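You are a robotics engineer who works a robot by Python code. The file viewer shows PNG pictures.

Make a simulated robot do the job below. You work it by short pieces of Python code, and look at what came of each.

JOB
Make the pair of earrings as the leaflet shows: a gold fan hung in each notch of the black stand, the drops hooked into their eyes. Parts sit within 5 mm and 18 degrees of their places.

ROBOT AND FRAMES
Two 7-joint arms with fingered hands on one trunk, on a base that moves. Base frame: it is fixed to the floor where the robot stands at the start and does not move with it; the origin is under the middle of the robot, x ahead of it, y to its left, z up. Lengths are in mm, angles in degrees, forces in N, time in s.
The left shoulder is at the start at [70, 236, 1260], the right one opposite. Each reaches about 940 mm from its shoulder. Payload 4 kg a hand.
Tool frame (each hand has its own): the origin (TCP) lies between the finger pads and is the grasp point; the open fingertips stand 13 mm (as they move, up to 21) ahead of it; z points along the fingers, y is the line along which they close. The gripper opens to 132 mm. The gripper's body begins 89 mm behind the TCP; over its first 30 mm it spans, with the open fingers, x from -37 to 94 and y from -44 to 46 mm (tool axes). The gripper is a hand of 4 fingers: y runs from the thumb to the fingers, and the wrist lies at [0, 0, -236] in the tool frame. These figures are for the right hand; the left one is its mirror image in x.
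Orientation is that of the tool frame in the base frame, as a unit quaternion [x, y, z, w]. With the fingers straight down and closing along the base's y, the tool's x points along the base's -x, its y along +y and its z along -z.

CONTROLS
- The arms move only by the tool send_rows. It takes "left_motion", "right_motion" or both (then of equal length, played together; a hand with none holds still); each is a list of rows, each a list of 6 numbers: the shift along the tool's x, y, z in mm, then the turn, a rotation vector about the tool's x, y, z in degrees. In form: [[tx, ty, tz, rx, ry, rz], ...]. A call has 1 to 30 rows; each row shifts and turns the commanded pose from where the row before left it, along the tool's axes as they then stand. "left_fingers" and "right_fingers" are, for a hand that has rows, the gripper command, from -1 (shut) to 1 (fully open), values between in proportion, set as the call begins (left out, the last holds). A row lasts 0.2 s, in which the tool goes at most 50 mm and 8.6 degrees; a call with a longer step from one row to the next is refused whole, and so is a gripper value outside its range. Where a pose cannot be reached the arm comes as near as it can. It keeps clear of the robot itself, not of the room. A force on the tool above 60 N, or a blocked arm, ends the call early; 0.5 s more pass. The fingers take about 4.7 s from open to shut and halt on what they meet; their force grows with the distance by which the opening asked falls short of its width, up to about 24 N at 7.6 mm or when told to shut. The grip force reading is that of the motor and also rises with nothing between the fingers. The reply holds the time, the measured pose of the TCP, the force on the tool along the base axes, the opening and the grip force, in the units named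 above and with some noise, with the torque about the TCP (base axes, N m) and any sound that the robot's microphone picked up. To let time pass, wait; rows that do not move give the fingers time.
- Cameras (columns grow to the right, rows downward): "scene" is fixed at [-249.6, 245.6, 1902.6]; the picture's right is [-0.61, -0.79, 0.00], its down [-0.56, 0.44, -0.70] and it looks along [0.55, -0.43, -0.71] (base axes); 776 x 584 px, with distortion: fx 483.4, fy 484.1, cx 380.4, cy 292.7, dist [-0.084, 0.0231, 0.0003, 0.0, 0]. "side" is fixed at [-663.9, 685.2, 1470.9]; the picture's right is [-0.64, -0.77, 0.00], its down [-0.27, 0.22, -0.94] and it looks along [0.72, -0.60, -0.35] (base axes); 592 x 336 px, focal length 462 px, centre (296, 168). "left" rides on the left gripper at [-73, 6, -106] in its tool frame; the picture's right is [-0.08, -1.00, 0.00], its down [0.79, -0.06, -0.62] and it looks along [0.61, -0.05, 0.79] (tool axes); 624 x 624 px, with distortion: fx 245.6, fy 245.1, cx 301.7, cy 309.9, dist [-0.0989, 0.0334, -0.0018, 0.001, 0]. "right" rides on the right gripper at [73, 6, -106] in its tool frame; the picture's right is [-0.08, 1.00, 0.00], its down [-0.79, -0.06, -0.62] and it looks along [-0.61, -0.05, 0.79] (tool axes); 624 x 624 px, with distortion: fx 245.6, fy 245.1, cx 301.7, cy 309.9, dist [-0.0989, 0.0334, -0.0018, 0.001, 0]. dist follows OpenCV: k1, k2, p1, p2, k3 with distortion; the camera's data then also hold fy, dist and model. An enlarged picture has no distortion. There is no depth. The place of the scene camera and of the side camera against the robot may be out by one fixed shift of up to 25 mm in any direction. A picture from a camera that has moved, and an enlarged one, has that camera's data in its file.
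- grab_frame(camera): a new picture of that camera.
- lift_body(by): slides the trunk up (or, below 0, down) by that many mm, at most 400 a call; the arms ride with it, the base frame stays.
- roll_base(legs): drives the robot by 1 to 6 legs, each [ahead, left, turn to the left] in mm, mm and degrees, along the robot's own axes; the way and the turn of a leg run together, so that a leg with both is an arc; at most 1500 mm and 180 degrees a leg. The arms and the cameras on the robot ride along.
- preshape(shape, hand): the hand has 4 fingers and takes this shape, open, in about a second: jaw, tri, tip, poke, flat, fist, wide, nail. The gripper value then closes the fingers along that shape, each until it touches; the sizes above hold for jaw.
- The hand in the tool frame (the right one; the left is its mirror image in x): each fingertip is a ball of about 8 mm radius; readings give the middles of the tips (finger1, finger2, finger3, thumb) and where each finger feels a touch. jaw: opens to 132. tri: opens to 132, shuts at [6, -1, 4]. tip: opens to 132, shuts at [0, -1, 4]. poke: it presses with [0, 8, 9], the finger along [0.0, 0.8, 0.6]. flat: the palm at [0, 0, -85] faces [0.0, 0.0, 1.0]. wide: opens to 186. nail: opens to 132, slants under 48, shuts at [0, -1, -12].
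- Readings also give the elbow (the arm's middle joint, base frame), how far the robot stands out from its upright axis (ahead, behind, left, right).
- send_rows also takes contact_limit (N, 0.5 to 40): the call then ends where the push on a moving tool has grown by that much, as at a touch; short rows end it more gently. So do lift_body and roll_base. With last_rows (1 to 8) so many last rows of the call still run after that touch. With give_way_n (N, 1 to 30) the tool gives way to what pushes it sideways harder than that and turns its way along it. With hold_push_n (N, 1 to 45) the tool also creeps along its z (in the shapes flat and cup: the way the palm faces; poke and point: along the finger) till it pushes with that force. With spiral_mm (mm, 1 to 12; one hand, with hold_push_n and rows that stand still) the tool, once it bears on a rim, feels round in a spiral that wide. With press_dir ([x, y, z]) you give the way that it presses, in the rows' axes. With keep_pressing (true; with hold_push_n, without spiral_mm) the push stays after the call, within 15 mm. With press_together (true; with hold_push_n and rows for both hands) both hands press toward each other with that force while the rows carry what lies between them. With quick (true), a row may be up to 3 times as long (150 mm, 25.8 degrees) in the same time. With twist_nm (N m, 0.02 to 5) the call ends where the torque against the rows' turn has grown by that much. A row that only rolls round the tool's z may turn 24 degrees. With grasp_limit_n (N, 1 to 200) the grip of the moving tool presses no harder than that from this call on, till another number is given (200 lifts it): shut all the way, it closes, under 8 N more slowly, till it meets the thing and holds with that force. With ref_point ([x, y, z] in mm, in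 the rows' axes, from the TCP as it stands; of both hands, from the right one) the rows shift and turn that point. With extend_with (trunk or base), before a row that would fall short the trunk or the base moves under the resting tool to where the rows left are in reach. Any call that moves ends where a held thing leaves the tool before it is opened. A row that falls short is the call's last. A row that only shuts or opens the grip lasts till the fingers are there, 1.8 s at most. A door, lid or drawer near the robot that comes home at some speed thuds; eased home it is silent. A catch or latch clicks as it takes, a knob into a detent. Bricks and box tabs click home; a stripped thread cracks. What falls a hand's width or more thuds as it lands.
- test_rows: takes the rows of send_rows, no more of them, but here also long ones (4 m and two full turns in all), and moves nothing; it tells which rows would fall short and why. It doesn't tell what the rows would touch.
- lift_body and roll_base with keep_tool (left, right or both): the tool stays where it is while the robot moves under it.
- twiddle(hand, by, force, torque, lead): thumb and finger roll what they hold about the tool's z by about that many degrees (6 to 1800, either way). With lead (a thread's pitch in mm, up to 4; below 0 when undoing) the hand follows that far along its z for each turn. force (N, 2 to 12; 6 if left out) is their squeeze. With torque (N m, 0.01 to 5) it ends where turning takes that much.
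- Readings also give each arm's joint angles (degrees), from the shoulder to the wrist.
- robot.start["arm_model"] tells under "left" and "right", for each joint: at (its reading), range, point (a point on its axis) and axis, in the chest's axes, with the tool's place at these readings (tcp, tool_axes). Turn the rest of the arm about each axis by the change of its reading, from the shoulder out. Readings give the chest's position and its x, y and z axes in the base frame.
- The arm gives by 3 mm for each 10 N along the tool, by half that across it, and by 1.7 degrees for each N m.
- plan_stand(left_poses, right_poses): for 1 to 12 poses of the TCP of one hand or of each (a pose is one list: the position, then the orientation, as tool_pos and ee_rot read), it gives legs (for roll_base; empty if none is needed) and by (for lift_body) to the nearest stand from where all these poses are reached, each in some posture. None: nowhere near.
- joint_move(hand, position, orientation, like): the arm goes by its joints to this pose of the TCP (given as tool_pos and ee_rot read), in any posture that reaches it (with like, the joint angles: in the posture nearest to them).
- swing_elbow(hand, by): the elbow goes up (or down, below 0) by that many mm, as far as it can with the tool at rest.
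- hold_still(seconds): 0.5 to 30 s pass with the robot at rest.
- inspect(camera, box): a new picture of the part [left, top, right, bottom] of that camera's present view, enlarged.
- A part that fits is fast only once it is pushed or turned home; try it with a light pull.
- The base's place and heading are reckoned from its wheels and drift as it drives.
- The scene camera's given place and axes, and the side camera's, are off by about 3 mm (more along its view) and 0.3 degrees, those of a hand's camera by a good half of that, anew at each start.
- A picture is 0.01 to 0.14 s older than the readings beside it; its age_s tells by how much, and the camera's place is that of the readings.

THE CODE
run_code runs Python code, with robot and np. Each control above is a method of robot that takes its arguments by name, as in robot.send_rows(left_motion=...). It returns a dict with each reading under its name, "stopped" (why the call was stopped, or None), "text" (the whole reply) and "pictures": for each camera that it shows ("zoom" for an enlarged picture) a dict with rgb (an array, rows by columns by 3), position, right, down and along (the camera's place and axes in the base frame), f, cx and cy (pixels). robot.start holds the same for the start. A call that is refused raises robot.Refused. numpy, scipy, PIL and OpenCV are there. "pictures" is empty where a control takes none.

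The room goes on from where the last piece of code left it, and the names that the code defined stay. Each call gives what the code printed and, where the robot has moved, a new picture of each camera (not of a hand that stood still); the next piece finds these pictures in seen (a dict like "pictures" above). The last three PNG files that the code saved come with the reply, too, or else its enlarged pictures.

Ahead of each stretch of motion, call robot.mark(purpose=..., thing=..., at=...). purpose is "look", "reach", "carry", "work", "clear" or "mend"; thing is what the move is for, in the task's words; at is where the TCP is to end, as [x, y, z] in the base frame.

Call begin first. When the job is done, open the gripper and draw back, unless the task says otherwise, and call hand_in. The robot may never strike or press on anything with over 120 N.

Request:
begin()

```text
The code runs in /workdir/runs/start0.
time: 0.0
left_tool_pos: [514.4, 373.6, 1062.8]
left_ee_rot: [-0.001, 1.0, 0.0, -0.001]
left_ft_force: [-0.1, -0.2, 0.0]
left_torque: [-0.03, 0.03, -0.01]
left_grip_width: 131.7
left_gripper_force: 0.1
left_shape: jaw
left_fingertips: [[-22.7, 73.7, 5.1], [0.1, 74.3, 4.6], [22.6, 74.3, 5.1], [0.3, -75.7, 3.9]]
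left_joint angles: [-33.4, 138.0, 24.7, 104.6, -60.5, 32.1, -132.2]
left_elbow: [238.6, 458.6, 1467.1]
right_tool_pos: [549.2, -106.9, 1066.7]
right_ee_rot: [0.0, 1.0, 0.0, 0.0]
right_ft_force: [-0.4, 0.1, -0.7]
right_torque: [-0.01, 0.02, 0.02]
right_grip_width: 131.8
right_gripper_force: 0.1
right_shape: jaw
right_fingertips: [[23.6, 73.3, 4.7], [0.0, 74.0, 4.9], [-23.3, 73.8, 4.6], [0.6, -75.4, 4.2]]
right_joint angles: [115.1, 22.3, -105.3, 92.4, -83.7, 22.7, 68.3]
right_elbow: [372.6, -336.1, 1391.7]
trunk travel left (down, up): [-739.0, 201.0]
robot x, y, heading: [2.0, -0.1, -0.1]
stands out: [615.0, 288.0, 543.0, 412.0]
chest position: [4.9, 0.7, 1258.9]
chest axes: [[1.0, 0.0, -0.0037], [0.0, 1.0, -0.0009], [0.0037, 0.0009, 1.0]]
at 0 s; pictures: scene, right, left, side
```

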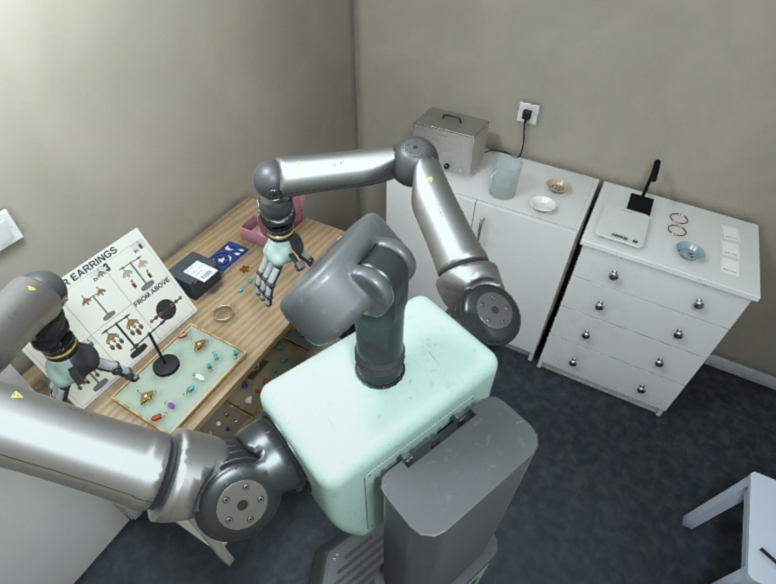

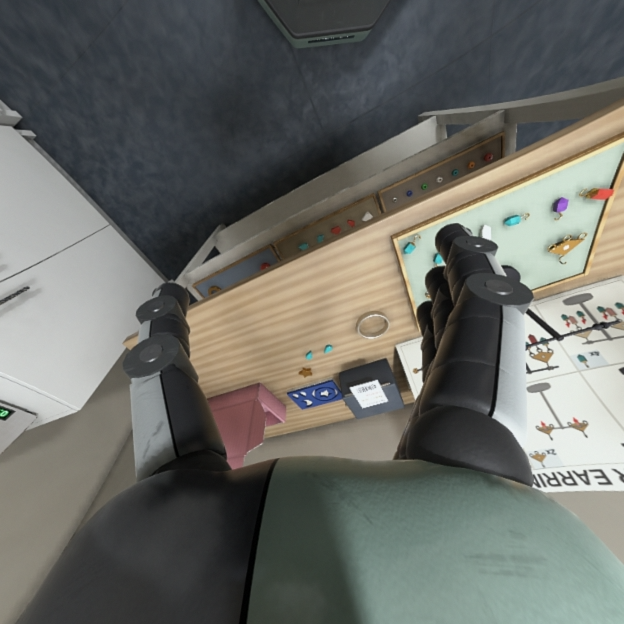

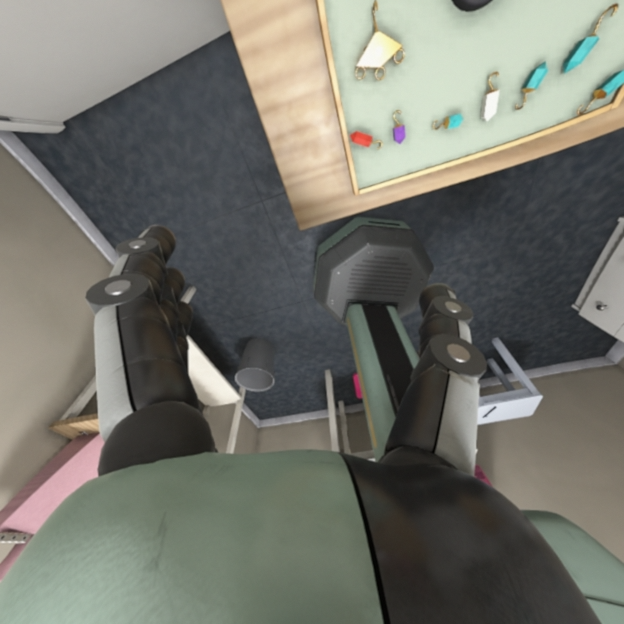

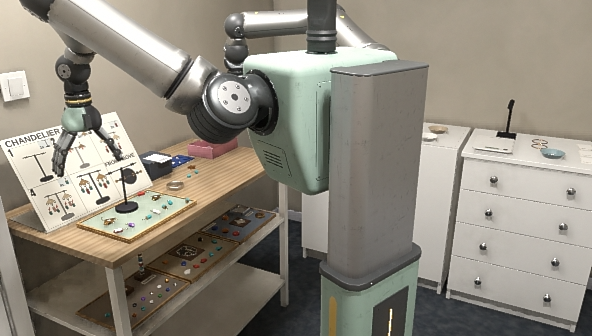

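```python
from PIL import Image
import cv2
print(robot.start.keys())
print({k:(v if k!='rgb' else v.shape) for k,v in robot.start['pictures']['left'].items()})
def sv(p,name):
    Image.fromarray(np.asarray(p['rgb']).astype(np.uint8)).save(name)
def insp(cam,box,name=None):
    r=robot.inspect(camera=cam,box=box)
    p=r['pictures']['zoom']
    if name: sv(p,name)
    return p
z1=insp('scene',[20,220,220,420],'a.png')
z2=insp('side',[0,105,160,240],'b.png')
z3=insp('scene',[105,300,255,440],'c.png')
print({k:(v if k!='rgb' else v.shape) for k,v in z1.items()})
```

```text
dict_keys(['stopped', 'text', 'time', 'left_tool_pos', 'left_ee_rot', 'left_ft_force', 'left_torque', 'left_grip_width', 'left_gripper_force', 'left_shape', 'left_fingertips', 'left_joint angles', 'left_elbow', 'right_tool_pos', 'right_ee_rot', 'right_ft_force', 'right_torque', 'right_grip_width', 'right_gripper_force', 'right_shape', 'right_fingertips', 'right_joint angles', 'right_elbow', 'trunk travel left (down, up)', 'robot x, y, heading', 'stands out', 'chest position', 'chest axes', 'pictures', 'arm_model'])
{'position': array([ 588.5,  379.5, 1169.6]), 'right': array([ 7.72e-02, -9.97e-01,  1.00e-04]), 'down': array([-0.7847, -0.0607,  0.6168]), 'along': array([-0.615 , -0.0477, -0.7871]), 'f': 245.6, 'cx': 301.7, 'cy': 309.9, 'fy': 245.1, 'dist': array([-0.0989,  0.0334, -0.0018,  0.001 ,  0.    ]), 'model': 'radial', 'age_s': 0.116, 'rgb': (624, 624, 3)}
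{'position': array([-249.6,  245.6, 1902.6]), 'right': array([-0.6134, -0.7897,  0.    ]), 'down': array([-0.5627,  0.4371, -0.7016]), 'along': array([ 0.5541, -0.4304, -0.7126]), 'f': 1348.2, 'cx': 1140.8, 'cy': 211.9, 'age_s': 0.109, 'rgb': (584, 776, 3)}
at 0 s; pictures: a.png, b.png, c.png
```

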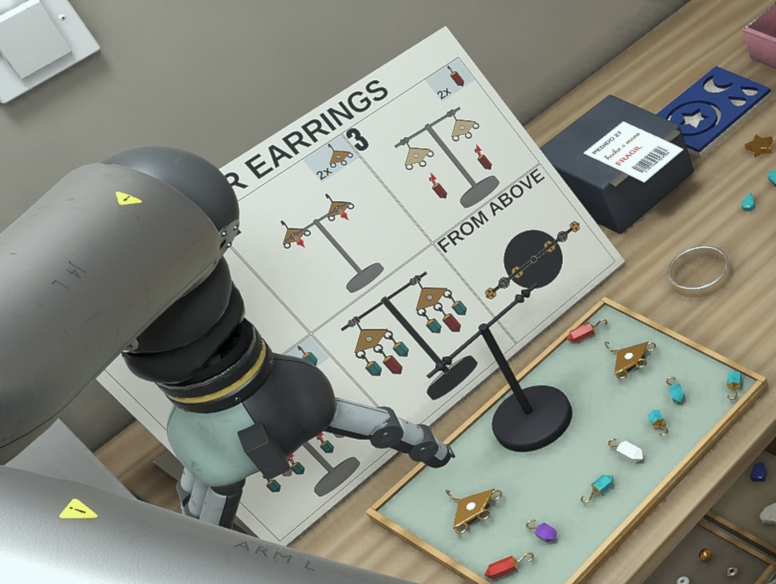

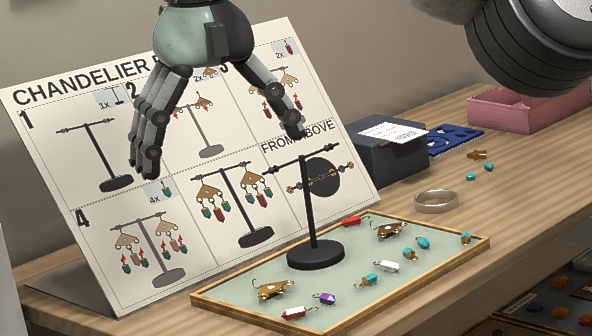

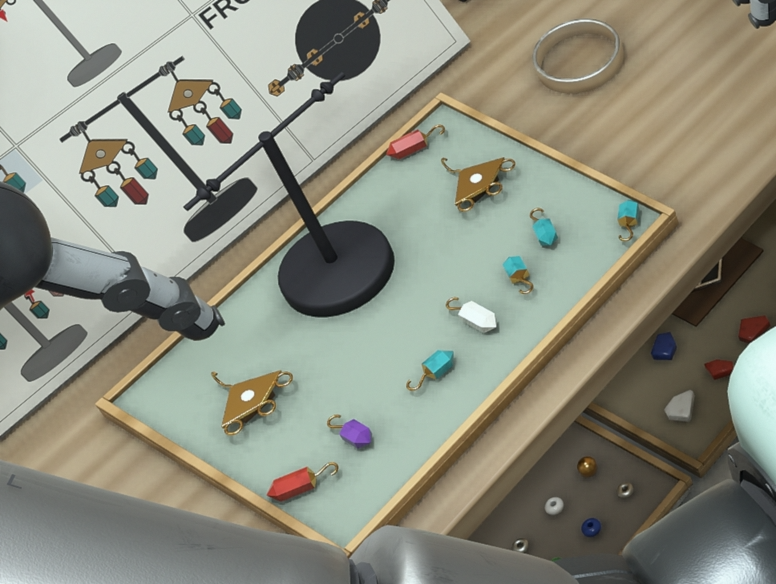

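```python
z1=insp('scene',[95,305,155,365],'a.png')
z2=insp('scene',[135,280,195,335],'b.png')
z3=insp('side',[25,170,85,230],'c.png')
```

```text
at 0 s; pictures: a.png, b.png, c.png
```

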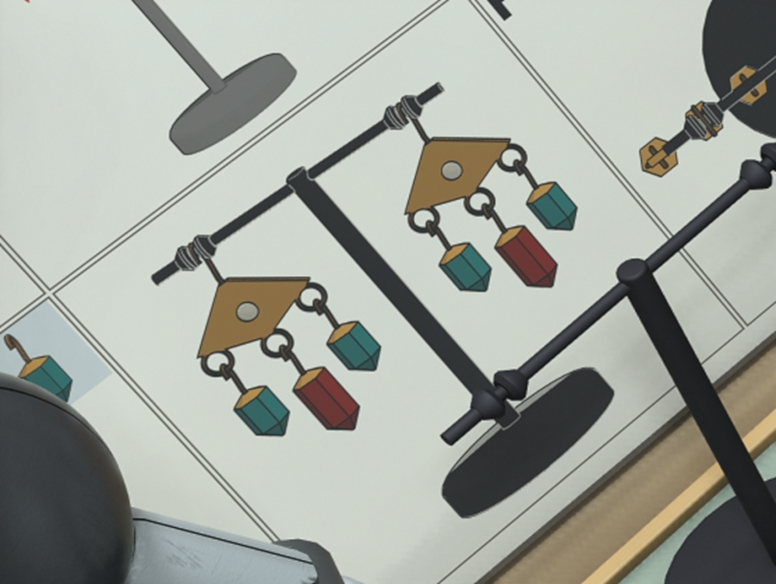

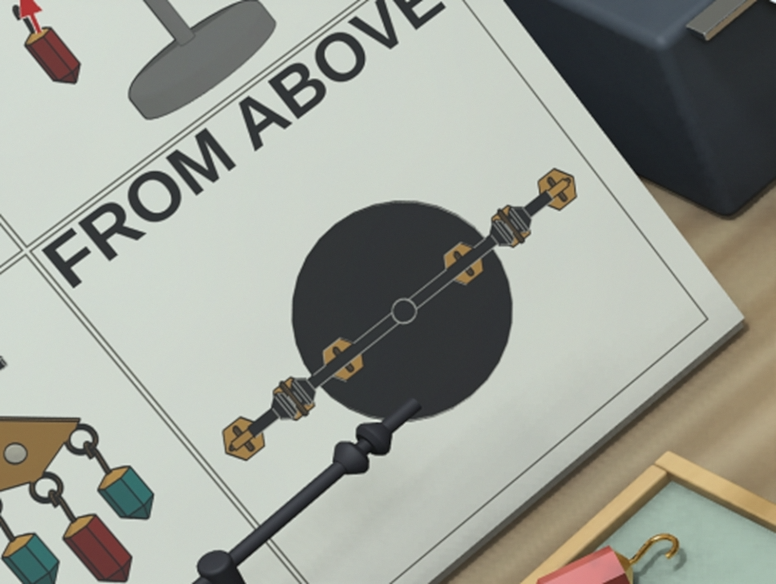

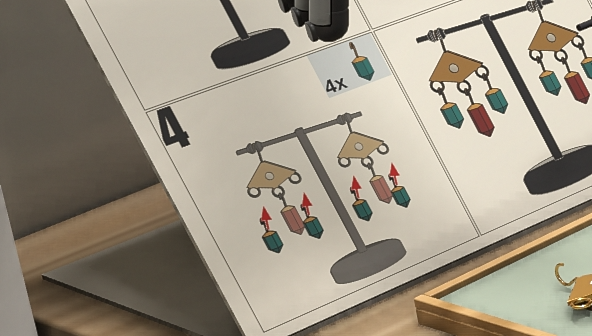

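```python
l1=insp('left',[330,0,450,160],'a.png')
l2=insp('left',[420,0,624,160],'b.png')
r1=insp('right',[490,160,624,300],'c.png')
```

```text
at 0 s; pictures: a.png, b.png, c.png
```

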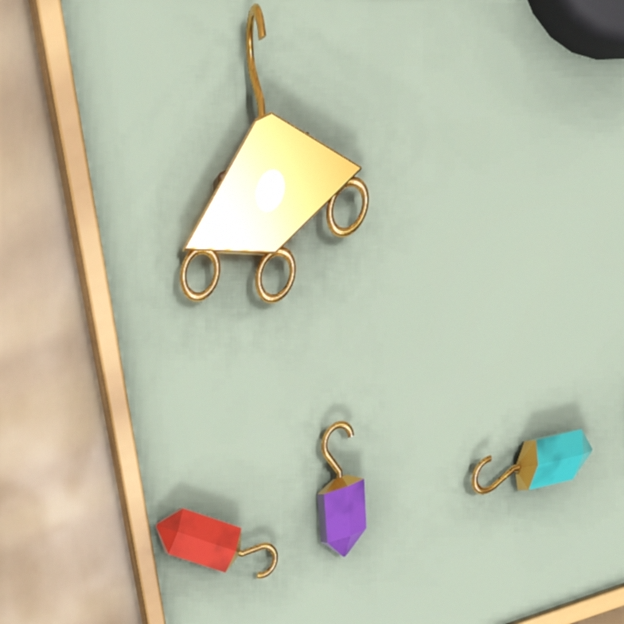

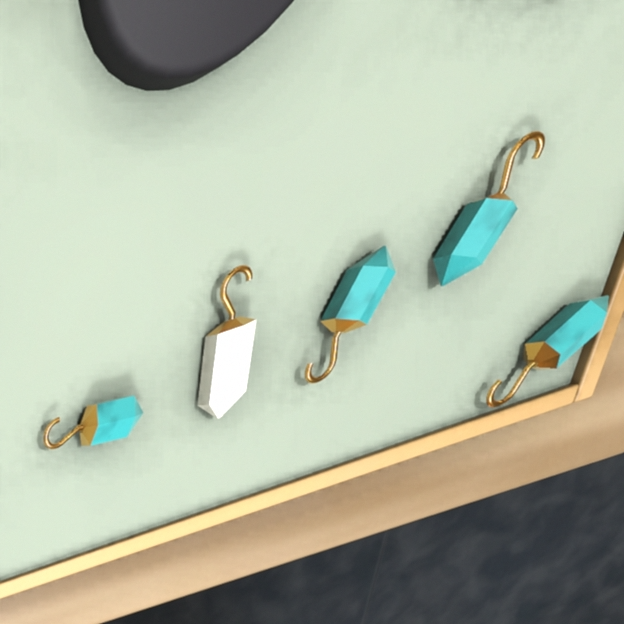

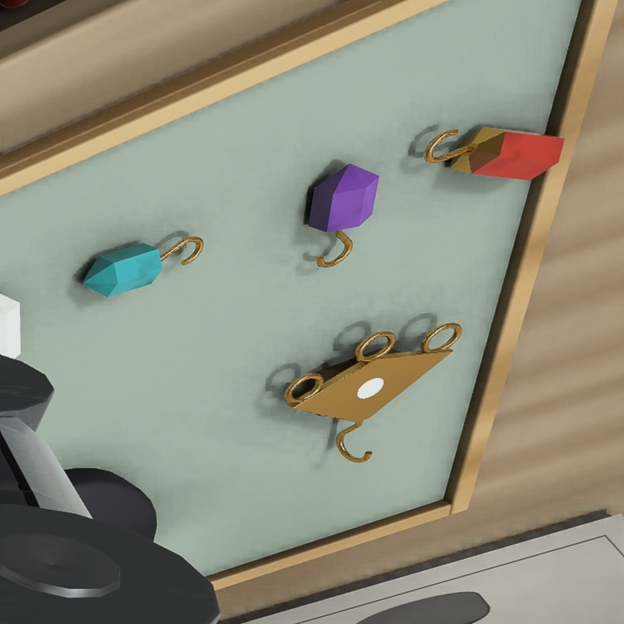

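```python
s_f1=insp('scene',[131,385,163,409],'a.png')
s_f2=insp('scene',[184,332,216,356],'b.png')
d_f1=insp('side',[92,211,128,232],'c.png')
for p in (s_f1,s_f2,d_f1): print({k:(v if k!='rgb' else v.shape) for k,v in p.items()})
```

```text
{'position': array([-249.6,  245.6, 1902.6]), 'right': array([-0.6134, -0.7897,  0.    ]), 'down': array([-0.5627,  0.4371, -0.7016]), 'along': array([ 0.5541, -0.4304, -0.7126]), 'f': 6990.2, 'cx': 3841.4, 'cy': -1248.8, 'age_s': 0.109, 'rgb': (584, 776, 3)}
{'position': array([-249.6,  245.6, 1902.6]), 'right': array([-0.6134, -0.7897,  0.    ]), 'down': array([-0.5627,  0.4371, -0.7016]), 'along': array([ 0.5541, -0.4304, -0.7126]), 'f': 6990.2, 'cx': 3030.1, 'cy': -458.6, 'age_s': 0.109, 'rgb': (584, 776, 3)}
{'position': array([-663.9,  685.2, 1470.9]), 'right': array([-0.6413, -0.7673,  0.    ]), 'down': array([-0.2687,  0.2246, -0.9367]), 'along': array([ 0.7187, -0.6007, -0.3502]), 'f': 7385.2, 'cx': 3272.0, 'cy': -688.0, 'age_s': 0.124, 'rgb': (336, 592, 3)}
at 0 s; pictures: a.png, b.png, c.png
```

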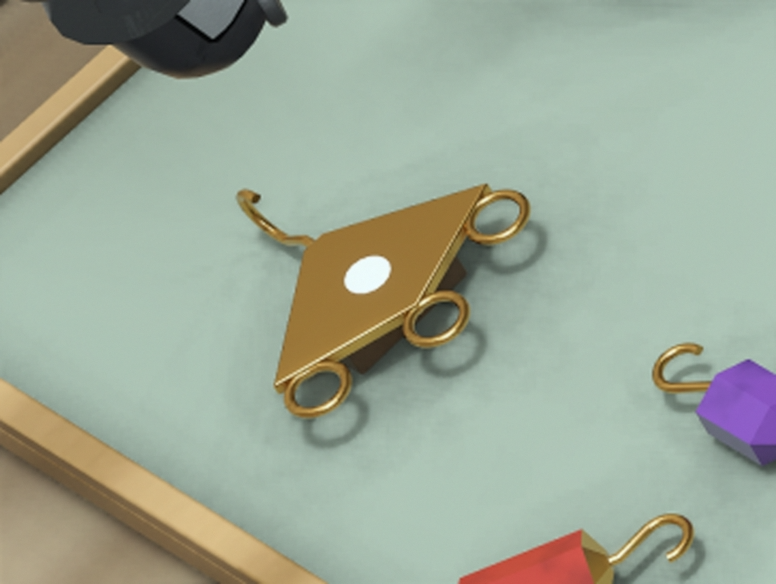

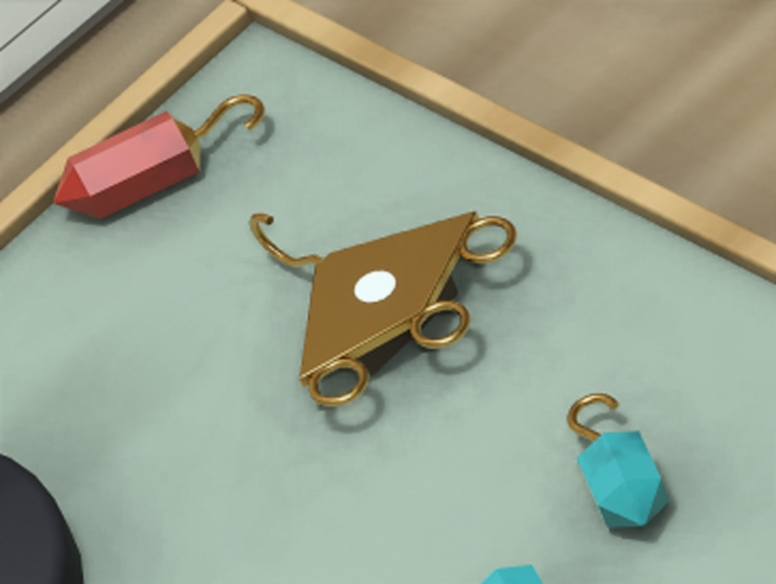

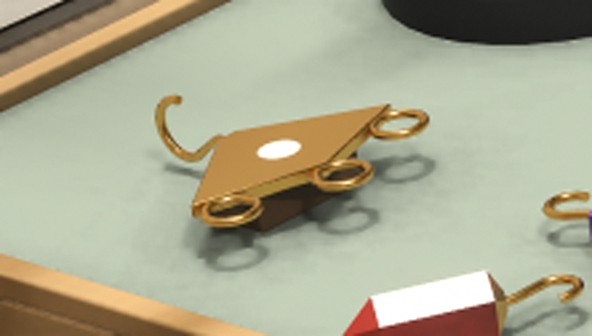

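```python
z1=insp('scene',[70,262,130,325],'a.png')
z2=insp('scene',[105,235,165,295],'b.png')
z3=insp('side',[0,130,70,180],'c.png')
```

```text
at 0 s; pictures: a.png, b.png, c.png
```

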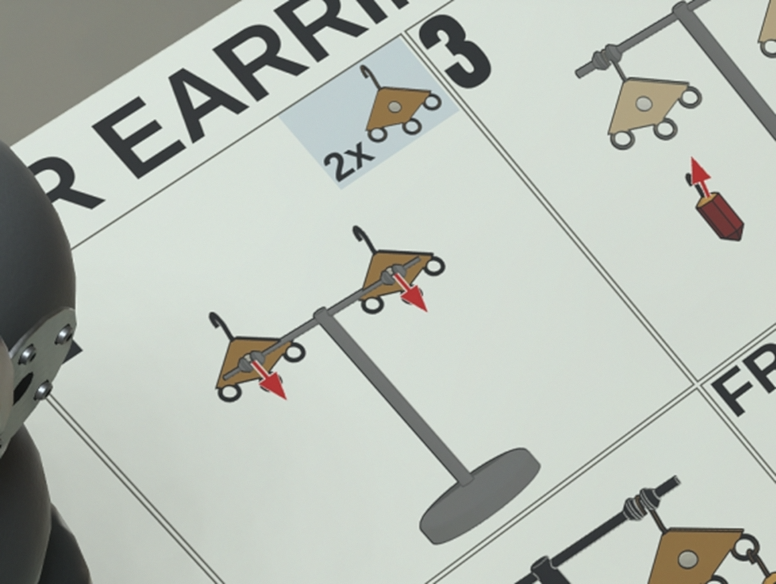

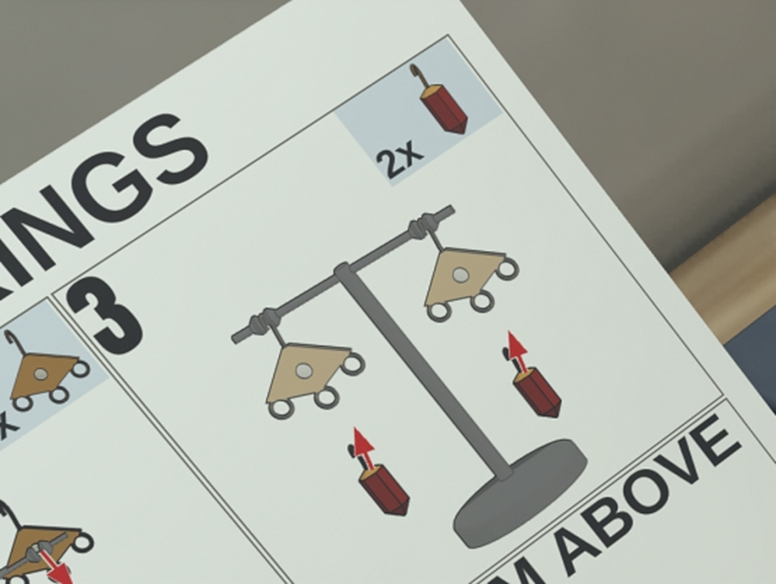

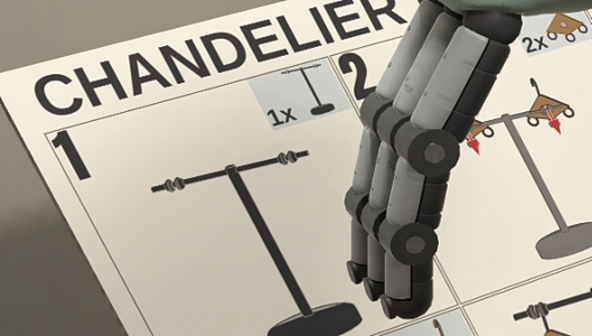

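```python
from scipy.spatial.transform import Rotation as Rot
from scipy.optimize import least_squares
np.set_printoptions(precision=2,suppress=True,linewidth=150)
def camR(p): 
    M=np.array([p['right'],p['down'],p['along']],float).T
    U,_,Vt=np.linalg.svd(M); return U@Vt
def ray(p,uv):
    if 'dist' in p and p.get('dist') is not None:
        K=np.array([[p['f'],0,p['cx']],[0,p['fy'],p['cy']],[0,0,1]])
        x,y=cv2.undistortPoints(np.array([[uv]],float),K,np.array(p['dist']))[0,0]
    else:
        x=(uv[0]-p['cx'])/p['f']; y=(uv[1]-p['cy'])/p['f']
    d=camR(p)@np.array([x,y,1.]); return np.array(p['position'],float),d/np.linalg.norm(d)
def proj(p,X):
    X=np.atleast_2d(X).astype(float)
    c=(X-np.array(p['position']))@camR(p)
    if 'dist' in p and p.get('dist') is not None:
        K=np.array([[p['f'],0,p['cx']],[0,p['fy'],p['cy']],[0,0,1]])
        return cv2.projectPoints(c,np.zeros(3),np.zeros(3),K,np.array(p['dist']))[0][:,0]
    return np.c_[p['f']*c[:,0]/c[:,2]+p['cx'],p['f']*c[:,1]/c[:,2]+p['cy']]
def tri(*obs):
    A=np.zeros((3,3));b=np.zeros(3);rs=[ray(p,uv) for p,uv in obs]
    for o,d in rs:
        M=np.eye(3)-np.outer(d,d);A+=M;b+=M@o
    X=np.linalg.solve(A,b)
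    return X,np.array([np.linalg.norm(np.cross(X-o,d)) for o,d in rs])
def onz(p,uv,z):
    o,d=ray(p,uv); return o+d*(z-o[2])/d[2]
l_f1=insp('left',[340,0,425,85],'a.png')
r_f1=insp('right',[540,222,592,274],'b.png')
d_st=insp('side',[98,160,150,218],'c.png')
print(tri((s_f1,(367,274)),(d_f1,(279,149))))
print(tri((l1,(270,191)),(r1,(370,388))))
```

```text
(array([659.73, 316.36, 833.89]), array([0.1, 0.1]))
(array([655.45, 307.54, 826.34]), array([1.62, 1.62]))
at 0 s; pictures: a.png, b.png, c.png
```

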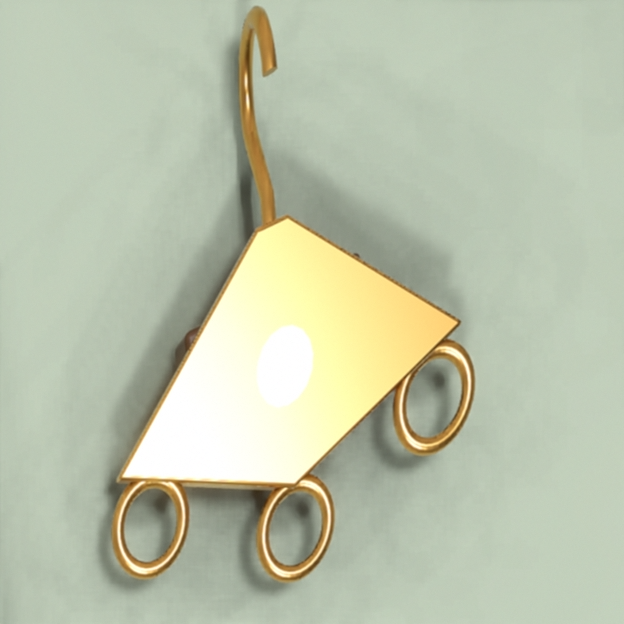

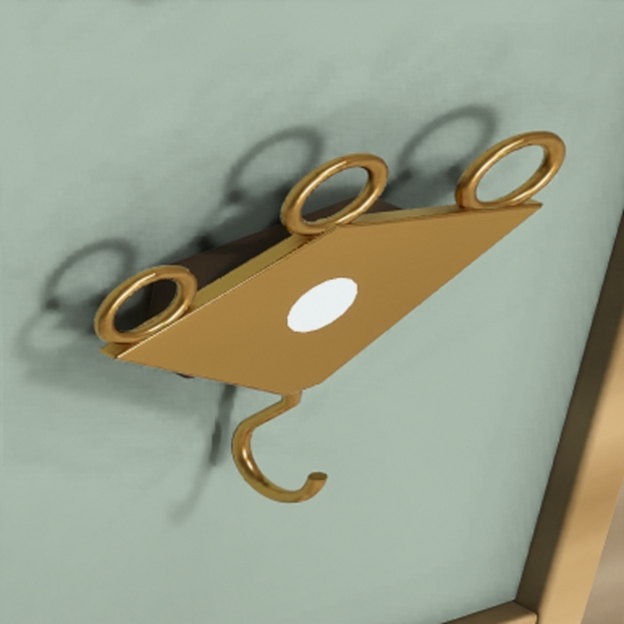

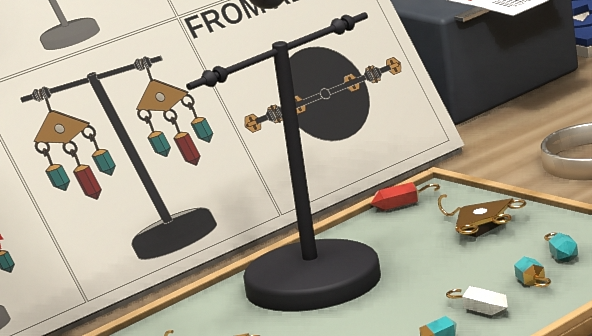

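```python
s_st=insp('scene',[131,312,177,356],'a.png')
d_st2=insp('side',[104,162,144,184],'b.png')
r_st=insp('right',[520,290,624,370],'c.png')
```

```text
at 0 s; pictures: a.png, b.png, c.png
```

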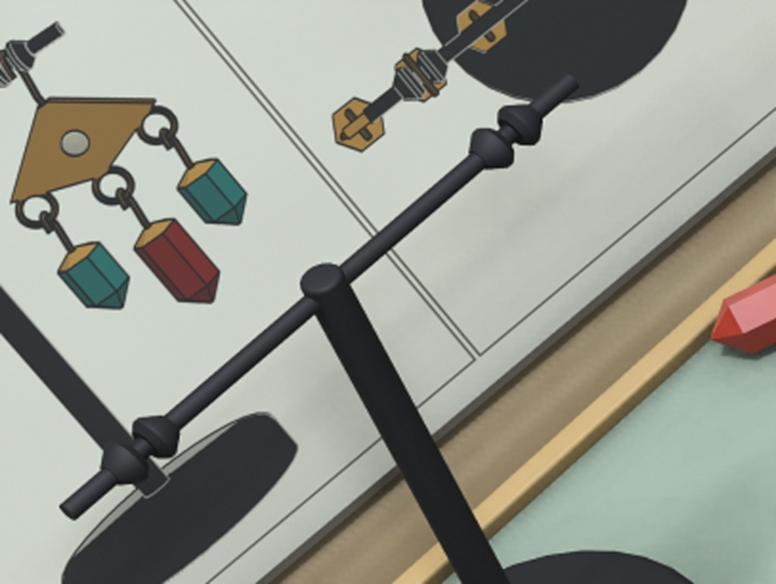

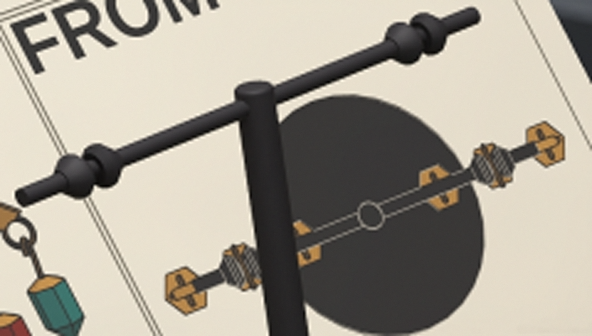

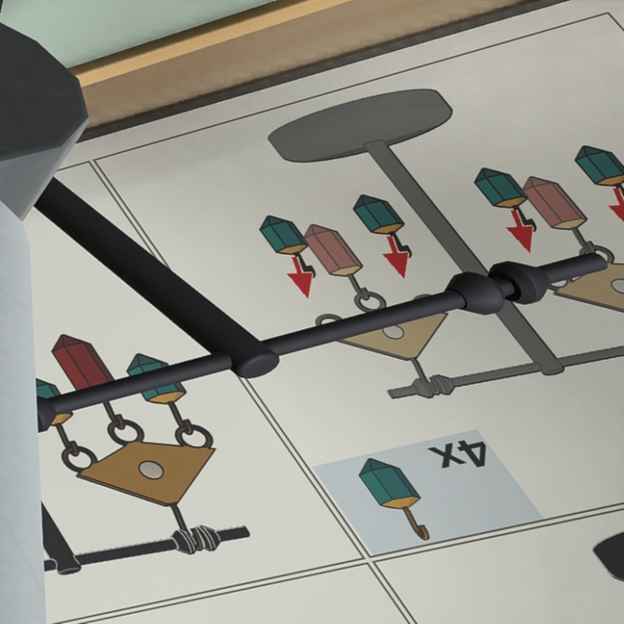

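```python
s_dA=insp('scene',[146,378,204,424],'a.png')
s_dB=insp('scene',[190,345,246,387],'b.png')
r_dB=insp('right',[390,205,500,285],'c.png')
```

```text
at 0 s; pictures: a.png, b.png, c.png
```

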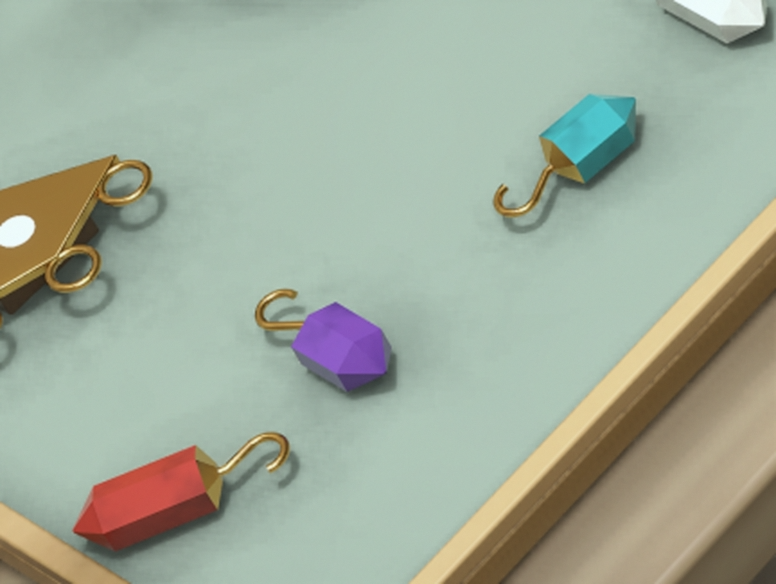

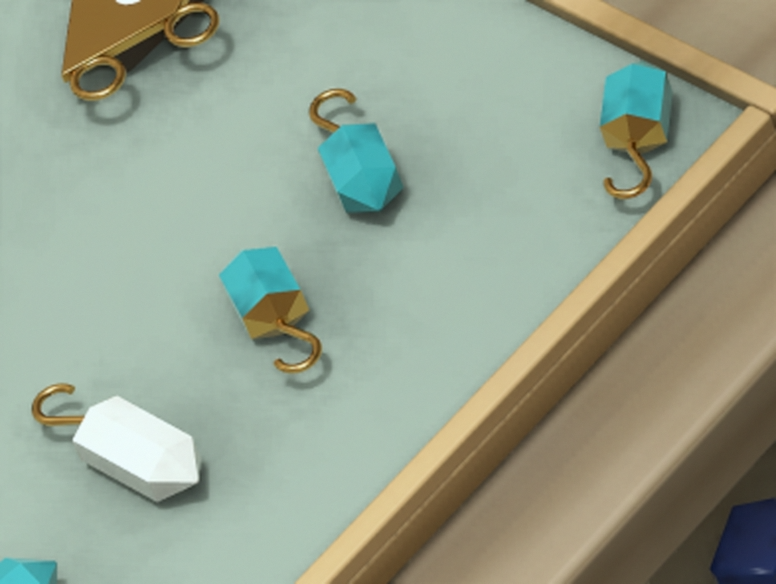

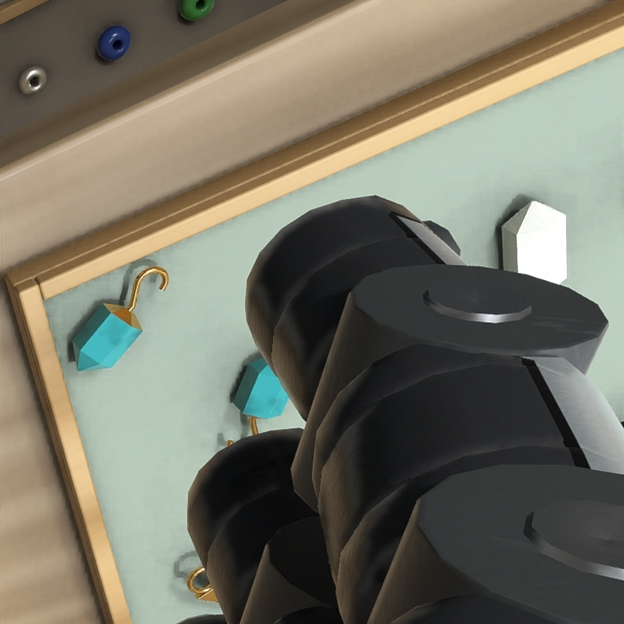

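```python
d_dA=insp('side',[108,212,156,238],'a.png')
d_dB=insp('side',[146,192,194,218],'b.png')
d_f2=insp('side',[132,186,168,206],'c.png')
```

```text
at 0 s; pictures: a.png, b.png, c.png
```

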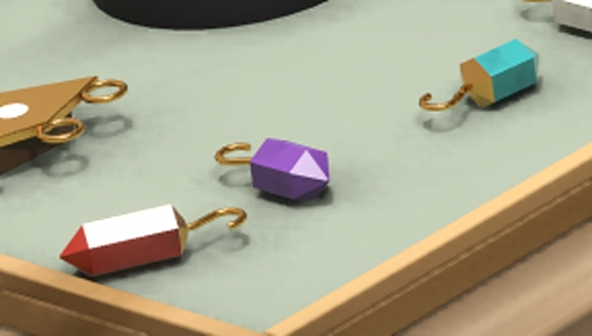

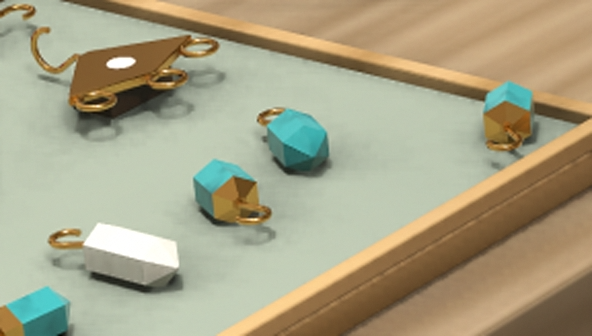

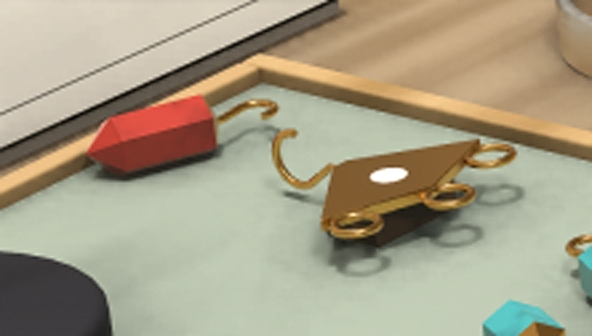

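```python
for p in (l1,l2,l_f1,r1,r_f1,r_st,r_dB): print(p['position'],np.array(p['along'])*100,np.array(p['right'])*100,p['f'],p['cx'],p['cy'])
for p,c in [(x,'scene') for x in (s_f1,s_f2,s_st,s_dA,s_dB)]+[(x,'side') for x in (d_f1,d_f2,d_st,d_st2,d_dA,d_dB)]+[(x,'left') for x in (l1,l2,l_f1)]+[(x,'right') for x in (r1,r_f1,r_st,r_dB)]: p['cam']=c
F={
'f1dot':[(s_f1,(367,274)),(d_f1,(279,149)),(l_f1,(285,365)),(r_f1,(322,305))],
'f1A':[(s_f1,(317,389)),(d_f1,(232,211)),(l_f1,(150,528)),(r_f1,(511,171))],
'f1B':[(s_f1,(436,319)),(d_f1,(343,174)),(l_f1,(296,528)),(r_f1,(334,194))],
'f1C':[(s_f1,(498,216)),(d_f1,(399,123)),(l_f1,(434,397)),(r_f1,(145,305))],
'f1tip':[(s_f1,(255,198)),(d_f1,(179,101)),(l_f1,(270,70)),(r_f1,(317,478))],
'f1cA':[(s_f1,(276,385)),(d_f1,(194,205)),(l_f1,(118,482)),(r_f1,(542,205))],
'f1cC':[(s_f1,(485,184)),(d_f1,(388,104)),(l_f1,(460,322)),(r_f1,(117,358))],
'r1tip':[(s_dA,(74,531)),(d_dA,(61,257)),(l1,(157,526))],
'r1hk':[(s_dA,(270,469)),(d_dA,(229,223)),(l1,(257,575)),(r1,(457,131))],
'phk':[(s_dA,(296,295)),(d_dA,(249,147)),(l1,(351,435)),(r1,(320,258))],
't1tip':[(s_dA,(635,98)),(l1,(592,449)),(r1,(83,281))],
't1hk':[(s_dA,(505,187)),(d_dA,(430,95)),(l1,(490,459)),(r1,(183,262))],
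't4hk':[(s_dB,(608,180)),(l2,(497,383)),(r_dB,(163,288))],
't2hk':[(s_dB,(277,362)),(l2,(310,365))],
't3hk':[(s_dB,(352,102)),(l2,(536,157))],
'post':[(s_st,(322,278)),(d_st2,(254,88)),(r_st,(259,364))],
'nL':[(s_st,(140,449)),(d_st2,(89,171)),(r_st,(499,288))],
'nR':[(s_st,(506,136)),(d_st2,(417,38))],
'eL':[(s_st,(67,511)),(d_st2,(21,197)),(r_st,(604,261))],
'eR':[(s_st,(573,80)),(d_st2,(477,14))],
'f2dot':[(s_f2,(375,286)),(d_f2,(388,175))],
'f2A':[(s_f2,(338,381)),(d_f2,(355,224))],
'f2B':[(s_f2,(440,324)),(d_f2,(449,194))],
'f2C':[(s_f2,(488,239)),(d_f2,(490,155))],
'f2tip':[(s_f2,(268,220)),(d_f2,(294,133))],
}
cams=['scene','side','left','right']
def corr(p,dp,dr):
    q=dict(p); R=Rot.from_rotvec(np.radians(dr)).as_matrix()@camR(p)
    q['position']=np.array(p['position'])+dp; q['right'],q['down'],q['along']=R.T; return q
names=list(F)
X0=np.array([tri(*F[n])[0] for n in names])
def unpack(x):
    sh=x[:3];c=x[3:27].reshape(4,6);return sh,c,x[27:].reshape(-1,3)
def res(x):
    sh,c,X=unpack(x);r=[sh/12]
    for i in range(4): r+= [c[i,:3]/(2.5 if i<2 else 1.3),c[i,3:]/(0.25 if i<2 else 0.13)]
    for n,Xi in zip(names,X):
        for p,uv in F[n]:
            i=cams.index(p['cam']);q=corr(p,c[i,:3]+(sh if i<2 else 0),c[i,3:])
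            r.append((proj(q,Xi)[0]-uv)/1.2)
    return np.concatenate(r)
so=least_squares(res,np.r_[np.zeros(27),X0.ravel()])
sh,cc,X=unpack(so.x);print(sh);print(cc);print(np.sqrt(np.mean(so.fun**2)))
P=dict(zip(names,X))
cov=np.linalg.inv(so.jac.T@so.jac);sd=np.sqrt(np.diag(cov))[27:].reshape(-1,3)
for n,s in zip(names,sd):print(n,P[n],s)
print(robot.start['arm_model'])
```

```text
[ 588.5  379.5 1169.6] [-61.5   -4.77 -78.71] [  7.72 -99.7    0.01] 871.4 -21.5 1174.1
[ 588.5  379.5 1169.6] [-61.5   -4.77 -78.71] [  7.72 -99.7    0.01] 718.5 -363.1 1009.8
[ 588.5  379.5 1169.6] [-61.5   -4.77 -78.71] [  7.72 -99.7    0.01] 1676.4 -276.0 2258.5
[ 475.2  -99.1 1172.7] [ 61.41  -4.85 -78.77] [ 7.88 99.69 -0.01] 1017.6 -806.5 664.0
[ 475.2  -99.1 1172.7] [ 61.41  -4.85 -78.77] [ 7.88 99.69 -0.01] 2702.0 -2803.2 1037.1
[ 475.2  -99.1 1172.7] [ 61.41  -4.85 -78.77] [ 7.88 99.69 -0.01] 1374.5 -1298.4 186.5
[ 475.2  -99.1 1172.7] [ 61.41  -4.85 -78.77] [ 7.88 99.69 -0.01] 1262.7 -459.7 663.1
[ -1.64  -4.05 -16.38]
[[ 1.53  0.14 -2.13 -0.02 -0.11 -0.24]
 [-1.6  -0.31  1.41  0.03 -0.23 -0.22]
 [-1.12  0.59  0.05  0.08  0.14 -0.12]
 [ 1.14 -0.54  0.14 -0.1  -0.08  0.1 ]]
0.5354831649897929
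f1dot [655.32 307.89 825.12] [1.22 1.2  1.8 ]
f1A [638.59 322.62 823.63] [1.2  1.23 1.8 ]
f1B [640.1  301.54 823.61] [1.2  1.19 1.79]
f1C [654.22 285.8  823.65] [1.21 1.17 1.78]
f1tip [679.21 317.82 829.51] [1.27 1.22 1.8 ]
f1cA [642.78 328.07 824.88] [1.21 1.24 1.81]
f1cC [661.14 285.09 824.9 ] [1.23 1.17 1.78]
r1tip [582.12 322.77 819.91] [1.16 1.24 1.78]
r1hk [571.4  286.77 820.51] [1.13 1.18 1.76]
phk [608.37 267.71 819.96] [1.16 1.16 1.77]
t1tip [610.75 192.68 819.94] [1.16 1.11 1.74]
t1hk [606.3  223.05 820.2 ] [1.15 1.11 1.75]
t4hk [628.66  67.41 820.49] [1.2  1.13 1.75]
t2hk [628.05 139.35 820.74] [1.23 1.11 1.81]
t3hk [680.81  99.64 819.89] [1.32 1.14 1.83]
post [721.86 227.86 956.62] [1.3  1.11 1.45]
nL [704.61 269.24 953.45] [1.27 1.15 1.47]
nR [738.65 186.58 953.81] [1.54 1.1  1.56]
eL [697.84 285.07 953.79] [1.26 1.17 1.47]
eR [744.75 170.73 954.  ] [1.58 1.09 1.57]
f2dot [731.76 124.35 825.27] [1.66 1.14 1.97]
f2A [715.49 139.1  823.85] [1.58 1.12 1.94]
f2B [715.85 118.16 824.52] [1.6  1.14 1.95]
f2C [730.42 102.22 824.01] [1.68 1.16 1.99]
f2tip [755.49 134.44 829.99] [1.75 1.14 1.99]
{'left': {'at': [-33.42, 138.01, 24.73, 104.6, -60.55, 32.09, -132.18], 'range': [[-66.0, 170.0], [-23.0, 147.0], [-147.0, 147.0], [2.0, 144.0], [-84.0, 84.0], [-115.0, 115.0], [-172.0, 172.0]], 'point': [[65.3, 161.1, 0.7], [65.3, 234.4, 0.7], [107.7, 304.0, 65.6], [235.4, 456.8, 208.7], [473.8, 343.2, 110.1], [505.1, 371.3, 43.8], [505.5, 371.3, -11.2]], 'axis': [[0.0, -1.0, -0.0009], [0.8367, 0.0005, -0.5477], [-0.4071, -0.6685, -0.6224], [0.0172, 0.6757, -0.7369], [-0.6242, -0.5685, -0.5359], [-0.6717, 0.7408, -0.0036], [-0.0064, -0.001, 1.0]], 'slides': [False, False, False, False, False, False, False], 'tcp': [506.7, 371.5, -192.5], 'tool_axes': [[-1.0, -0.0003, -0.0064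], [-0.0003, 1.0, 0.001], [0.0064, 0.001, -1.0]]}, 'right': {'at': [115.09, 22.31, -105.29, 92.39, -83.72, 22.7, 68.25], 'range': [[-66.0, 170.0], [-23.0, 147.0], [-147.0, 147.0], [2.0, 144.0], [-84.0, 84.0], [-115.0, 115.0], [-172.0, 172.0]], 'point': [[65.3, -163.4, 0.4], [65.3, -236.7, 0.3], [152.5, -276.3, 41.5], [369.8, -340.6, 135.0], [511.1, -97.1, 120.0], [539.7, -108.3, 47.7], [540.0, -108.3, -7.3]], 'axis': [[0.0, -1.0, -0.0009], [0.4274, 0.0008, -0.9041], [0.8364, -0.38, 0.3951], [-0.3217, 0.2432, 0.9151], [0.8541, -0.3425, 0.3913], [0.3709, 0.9287, 0.0032], [0.0066, 0.0008, -1.0]], 'slides': [False, False, False, False, False, False, False], 'tcp': [541.2, -108.1, -188.6], 'tool_axes': [[-1.0, 0.0004, -0.0066], [0.0004, 1.0, 0.0008], [0.0066, 0.0008, -1.0]]}}
at 0 s; pictures: none, as the robot has not moved
```

```python
CC={c:(cc[i,:3]+(sh if i<2 else 0),cc[i,3:]) for i,c in enumerate(cams)}
def fix(p): return corr(p,*CC[p['cam']])
def rect(q,O,ex,ey,w,h,sc=16,grid=5):
    # picture x along ex, picture up along ey, centre O
    xs=(np.arange(int(w*sc))-w*sc/2)/sc; ys=-(np.arange(int(h*sc))-h*sc/2)/sc
    XX,YY=np.meshgrid(xs,ys)
    W=np.array(O)+XX.reshape(-1,1)*np.array(ex)+YY.reshape(-1,1)*np.array(ey)
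    uv=proj(q,W).reshape(XX.shape+(2,)).astype(np.float32)
    im=cv2.remap(np.asarray(q['rgb']).astype(np.uint8),uv[...,0],uv[...,1],cv2.INTER_CUBIC)
    if grid:
        ov=im.copy()
        for g in np.arange(-500,501,grid):
            x=int(round(g*sc+w*sc/2));y=int(round(-g*sc+h*sc/2))
            cv2.line(ov,(x,0),(x,im.shape[0]),(0,0,255),1);cv2.line(ov,(0,y),(im.shape[1],y),(0,0,255),1)
        im=cv2.addWeighted(im,0.7,ov,0.3,0)
        for g in np.arange(-500,501,grid):
            x=int(round(g*sc+w*sc/2));y=int(round(-g*sc+h*sc/2))
            cv2.putText(im,str(g),(x+2,12),0,0.4,(0,0,160),1);cv2.putText(im,str(g),(2,y-2),0,0.4,(0,0,160),1)
    return im
def unit(v): v=np.array(v,float);return v/np.linalg.norm(v)
Z=np.array([0,0,1.])
s_=unit((P['f1A']-P['f1C'])*[1,1,0]);u_=np.cross(s_,Z);print(s_*100,u_*100,np.degrees(np.arctan2(u_[1],u_[0])))
b=P['eL']-P['eR'];print(np.linalg.norm(b),np.degrees(np.arctan2(-b[0],b[1])),np.linalg.norm(P['nL']-P['nR']))
O=P['f1dot'].copy();O[2]=823.63
a=rect(fix(l_f1),O+5*u_*0,-s_,u_,56,72,13)
b1=rect(fix(r_f1),O+20*u_,Z,u_,24,36,26);b2=rect(fix(d_f1),O+20*u_,Z,u_,24,36,26)
Image.fromarray(a).save('a.png');Image.fromarray(np.hstack([b1,b2])).save('b.png')
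l_t1=insp('left',[425,100,470,145]);l_t1['cam']='left'
l_r1=insp('left',[345,118,390,163]);l_r1['cam']='left'
a=rect(fix(l_t1),[605,208,820],[0,-1,0],[1,0,0],44,30,22)
b=rect(fix(l_r1),[578,303,820],[0,-1,0],[1,0,0],44,30,22)
Image.fromarray(np.vstack([a,b])).save('c.png')
```

```text
[-39.08  92.05  -0.  ] [92.05 39.08 -0.  ] 23.004476597919563
123.58282277968392 22.306815124799208 89.3984598441094
at 0 s; pictures: a.png, b.png, c.png
```

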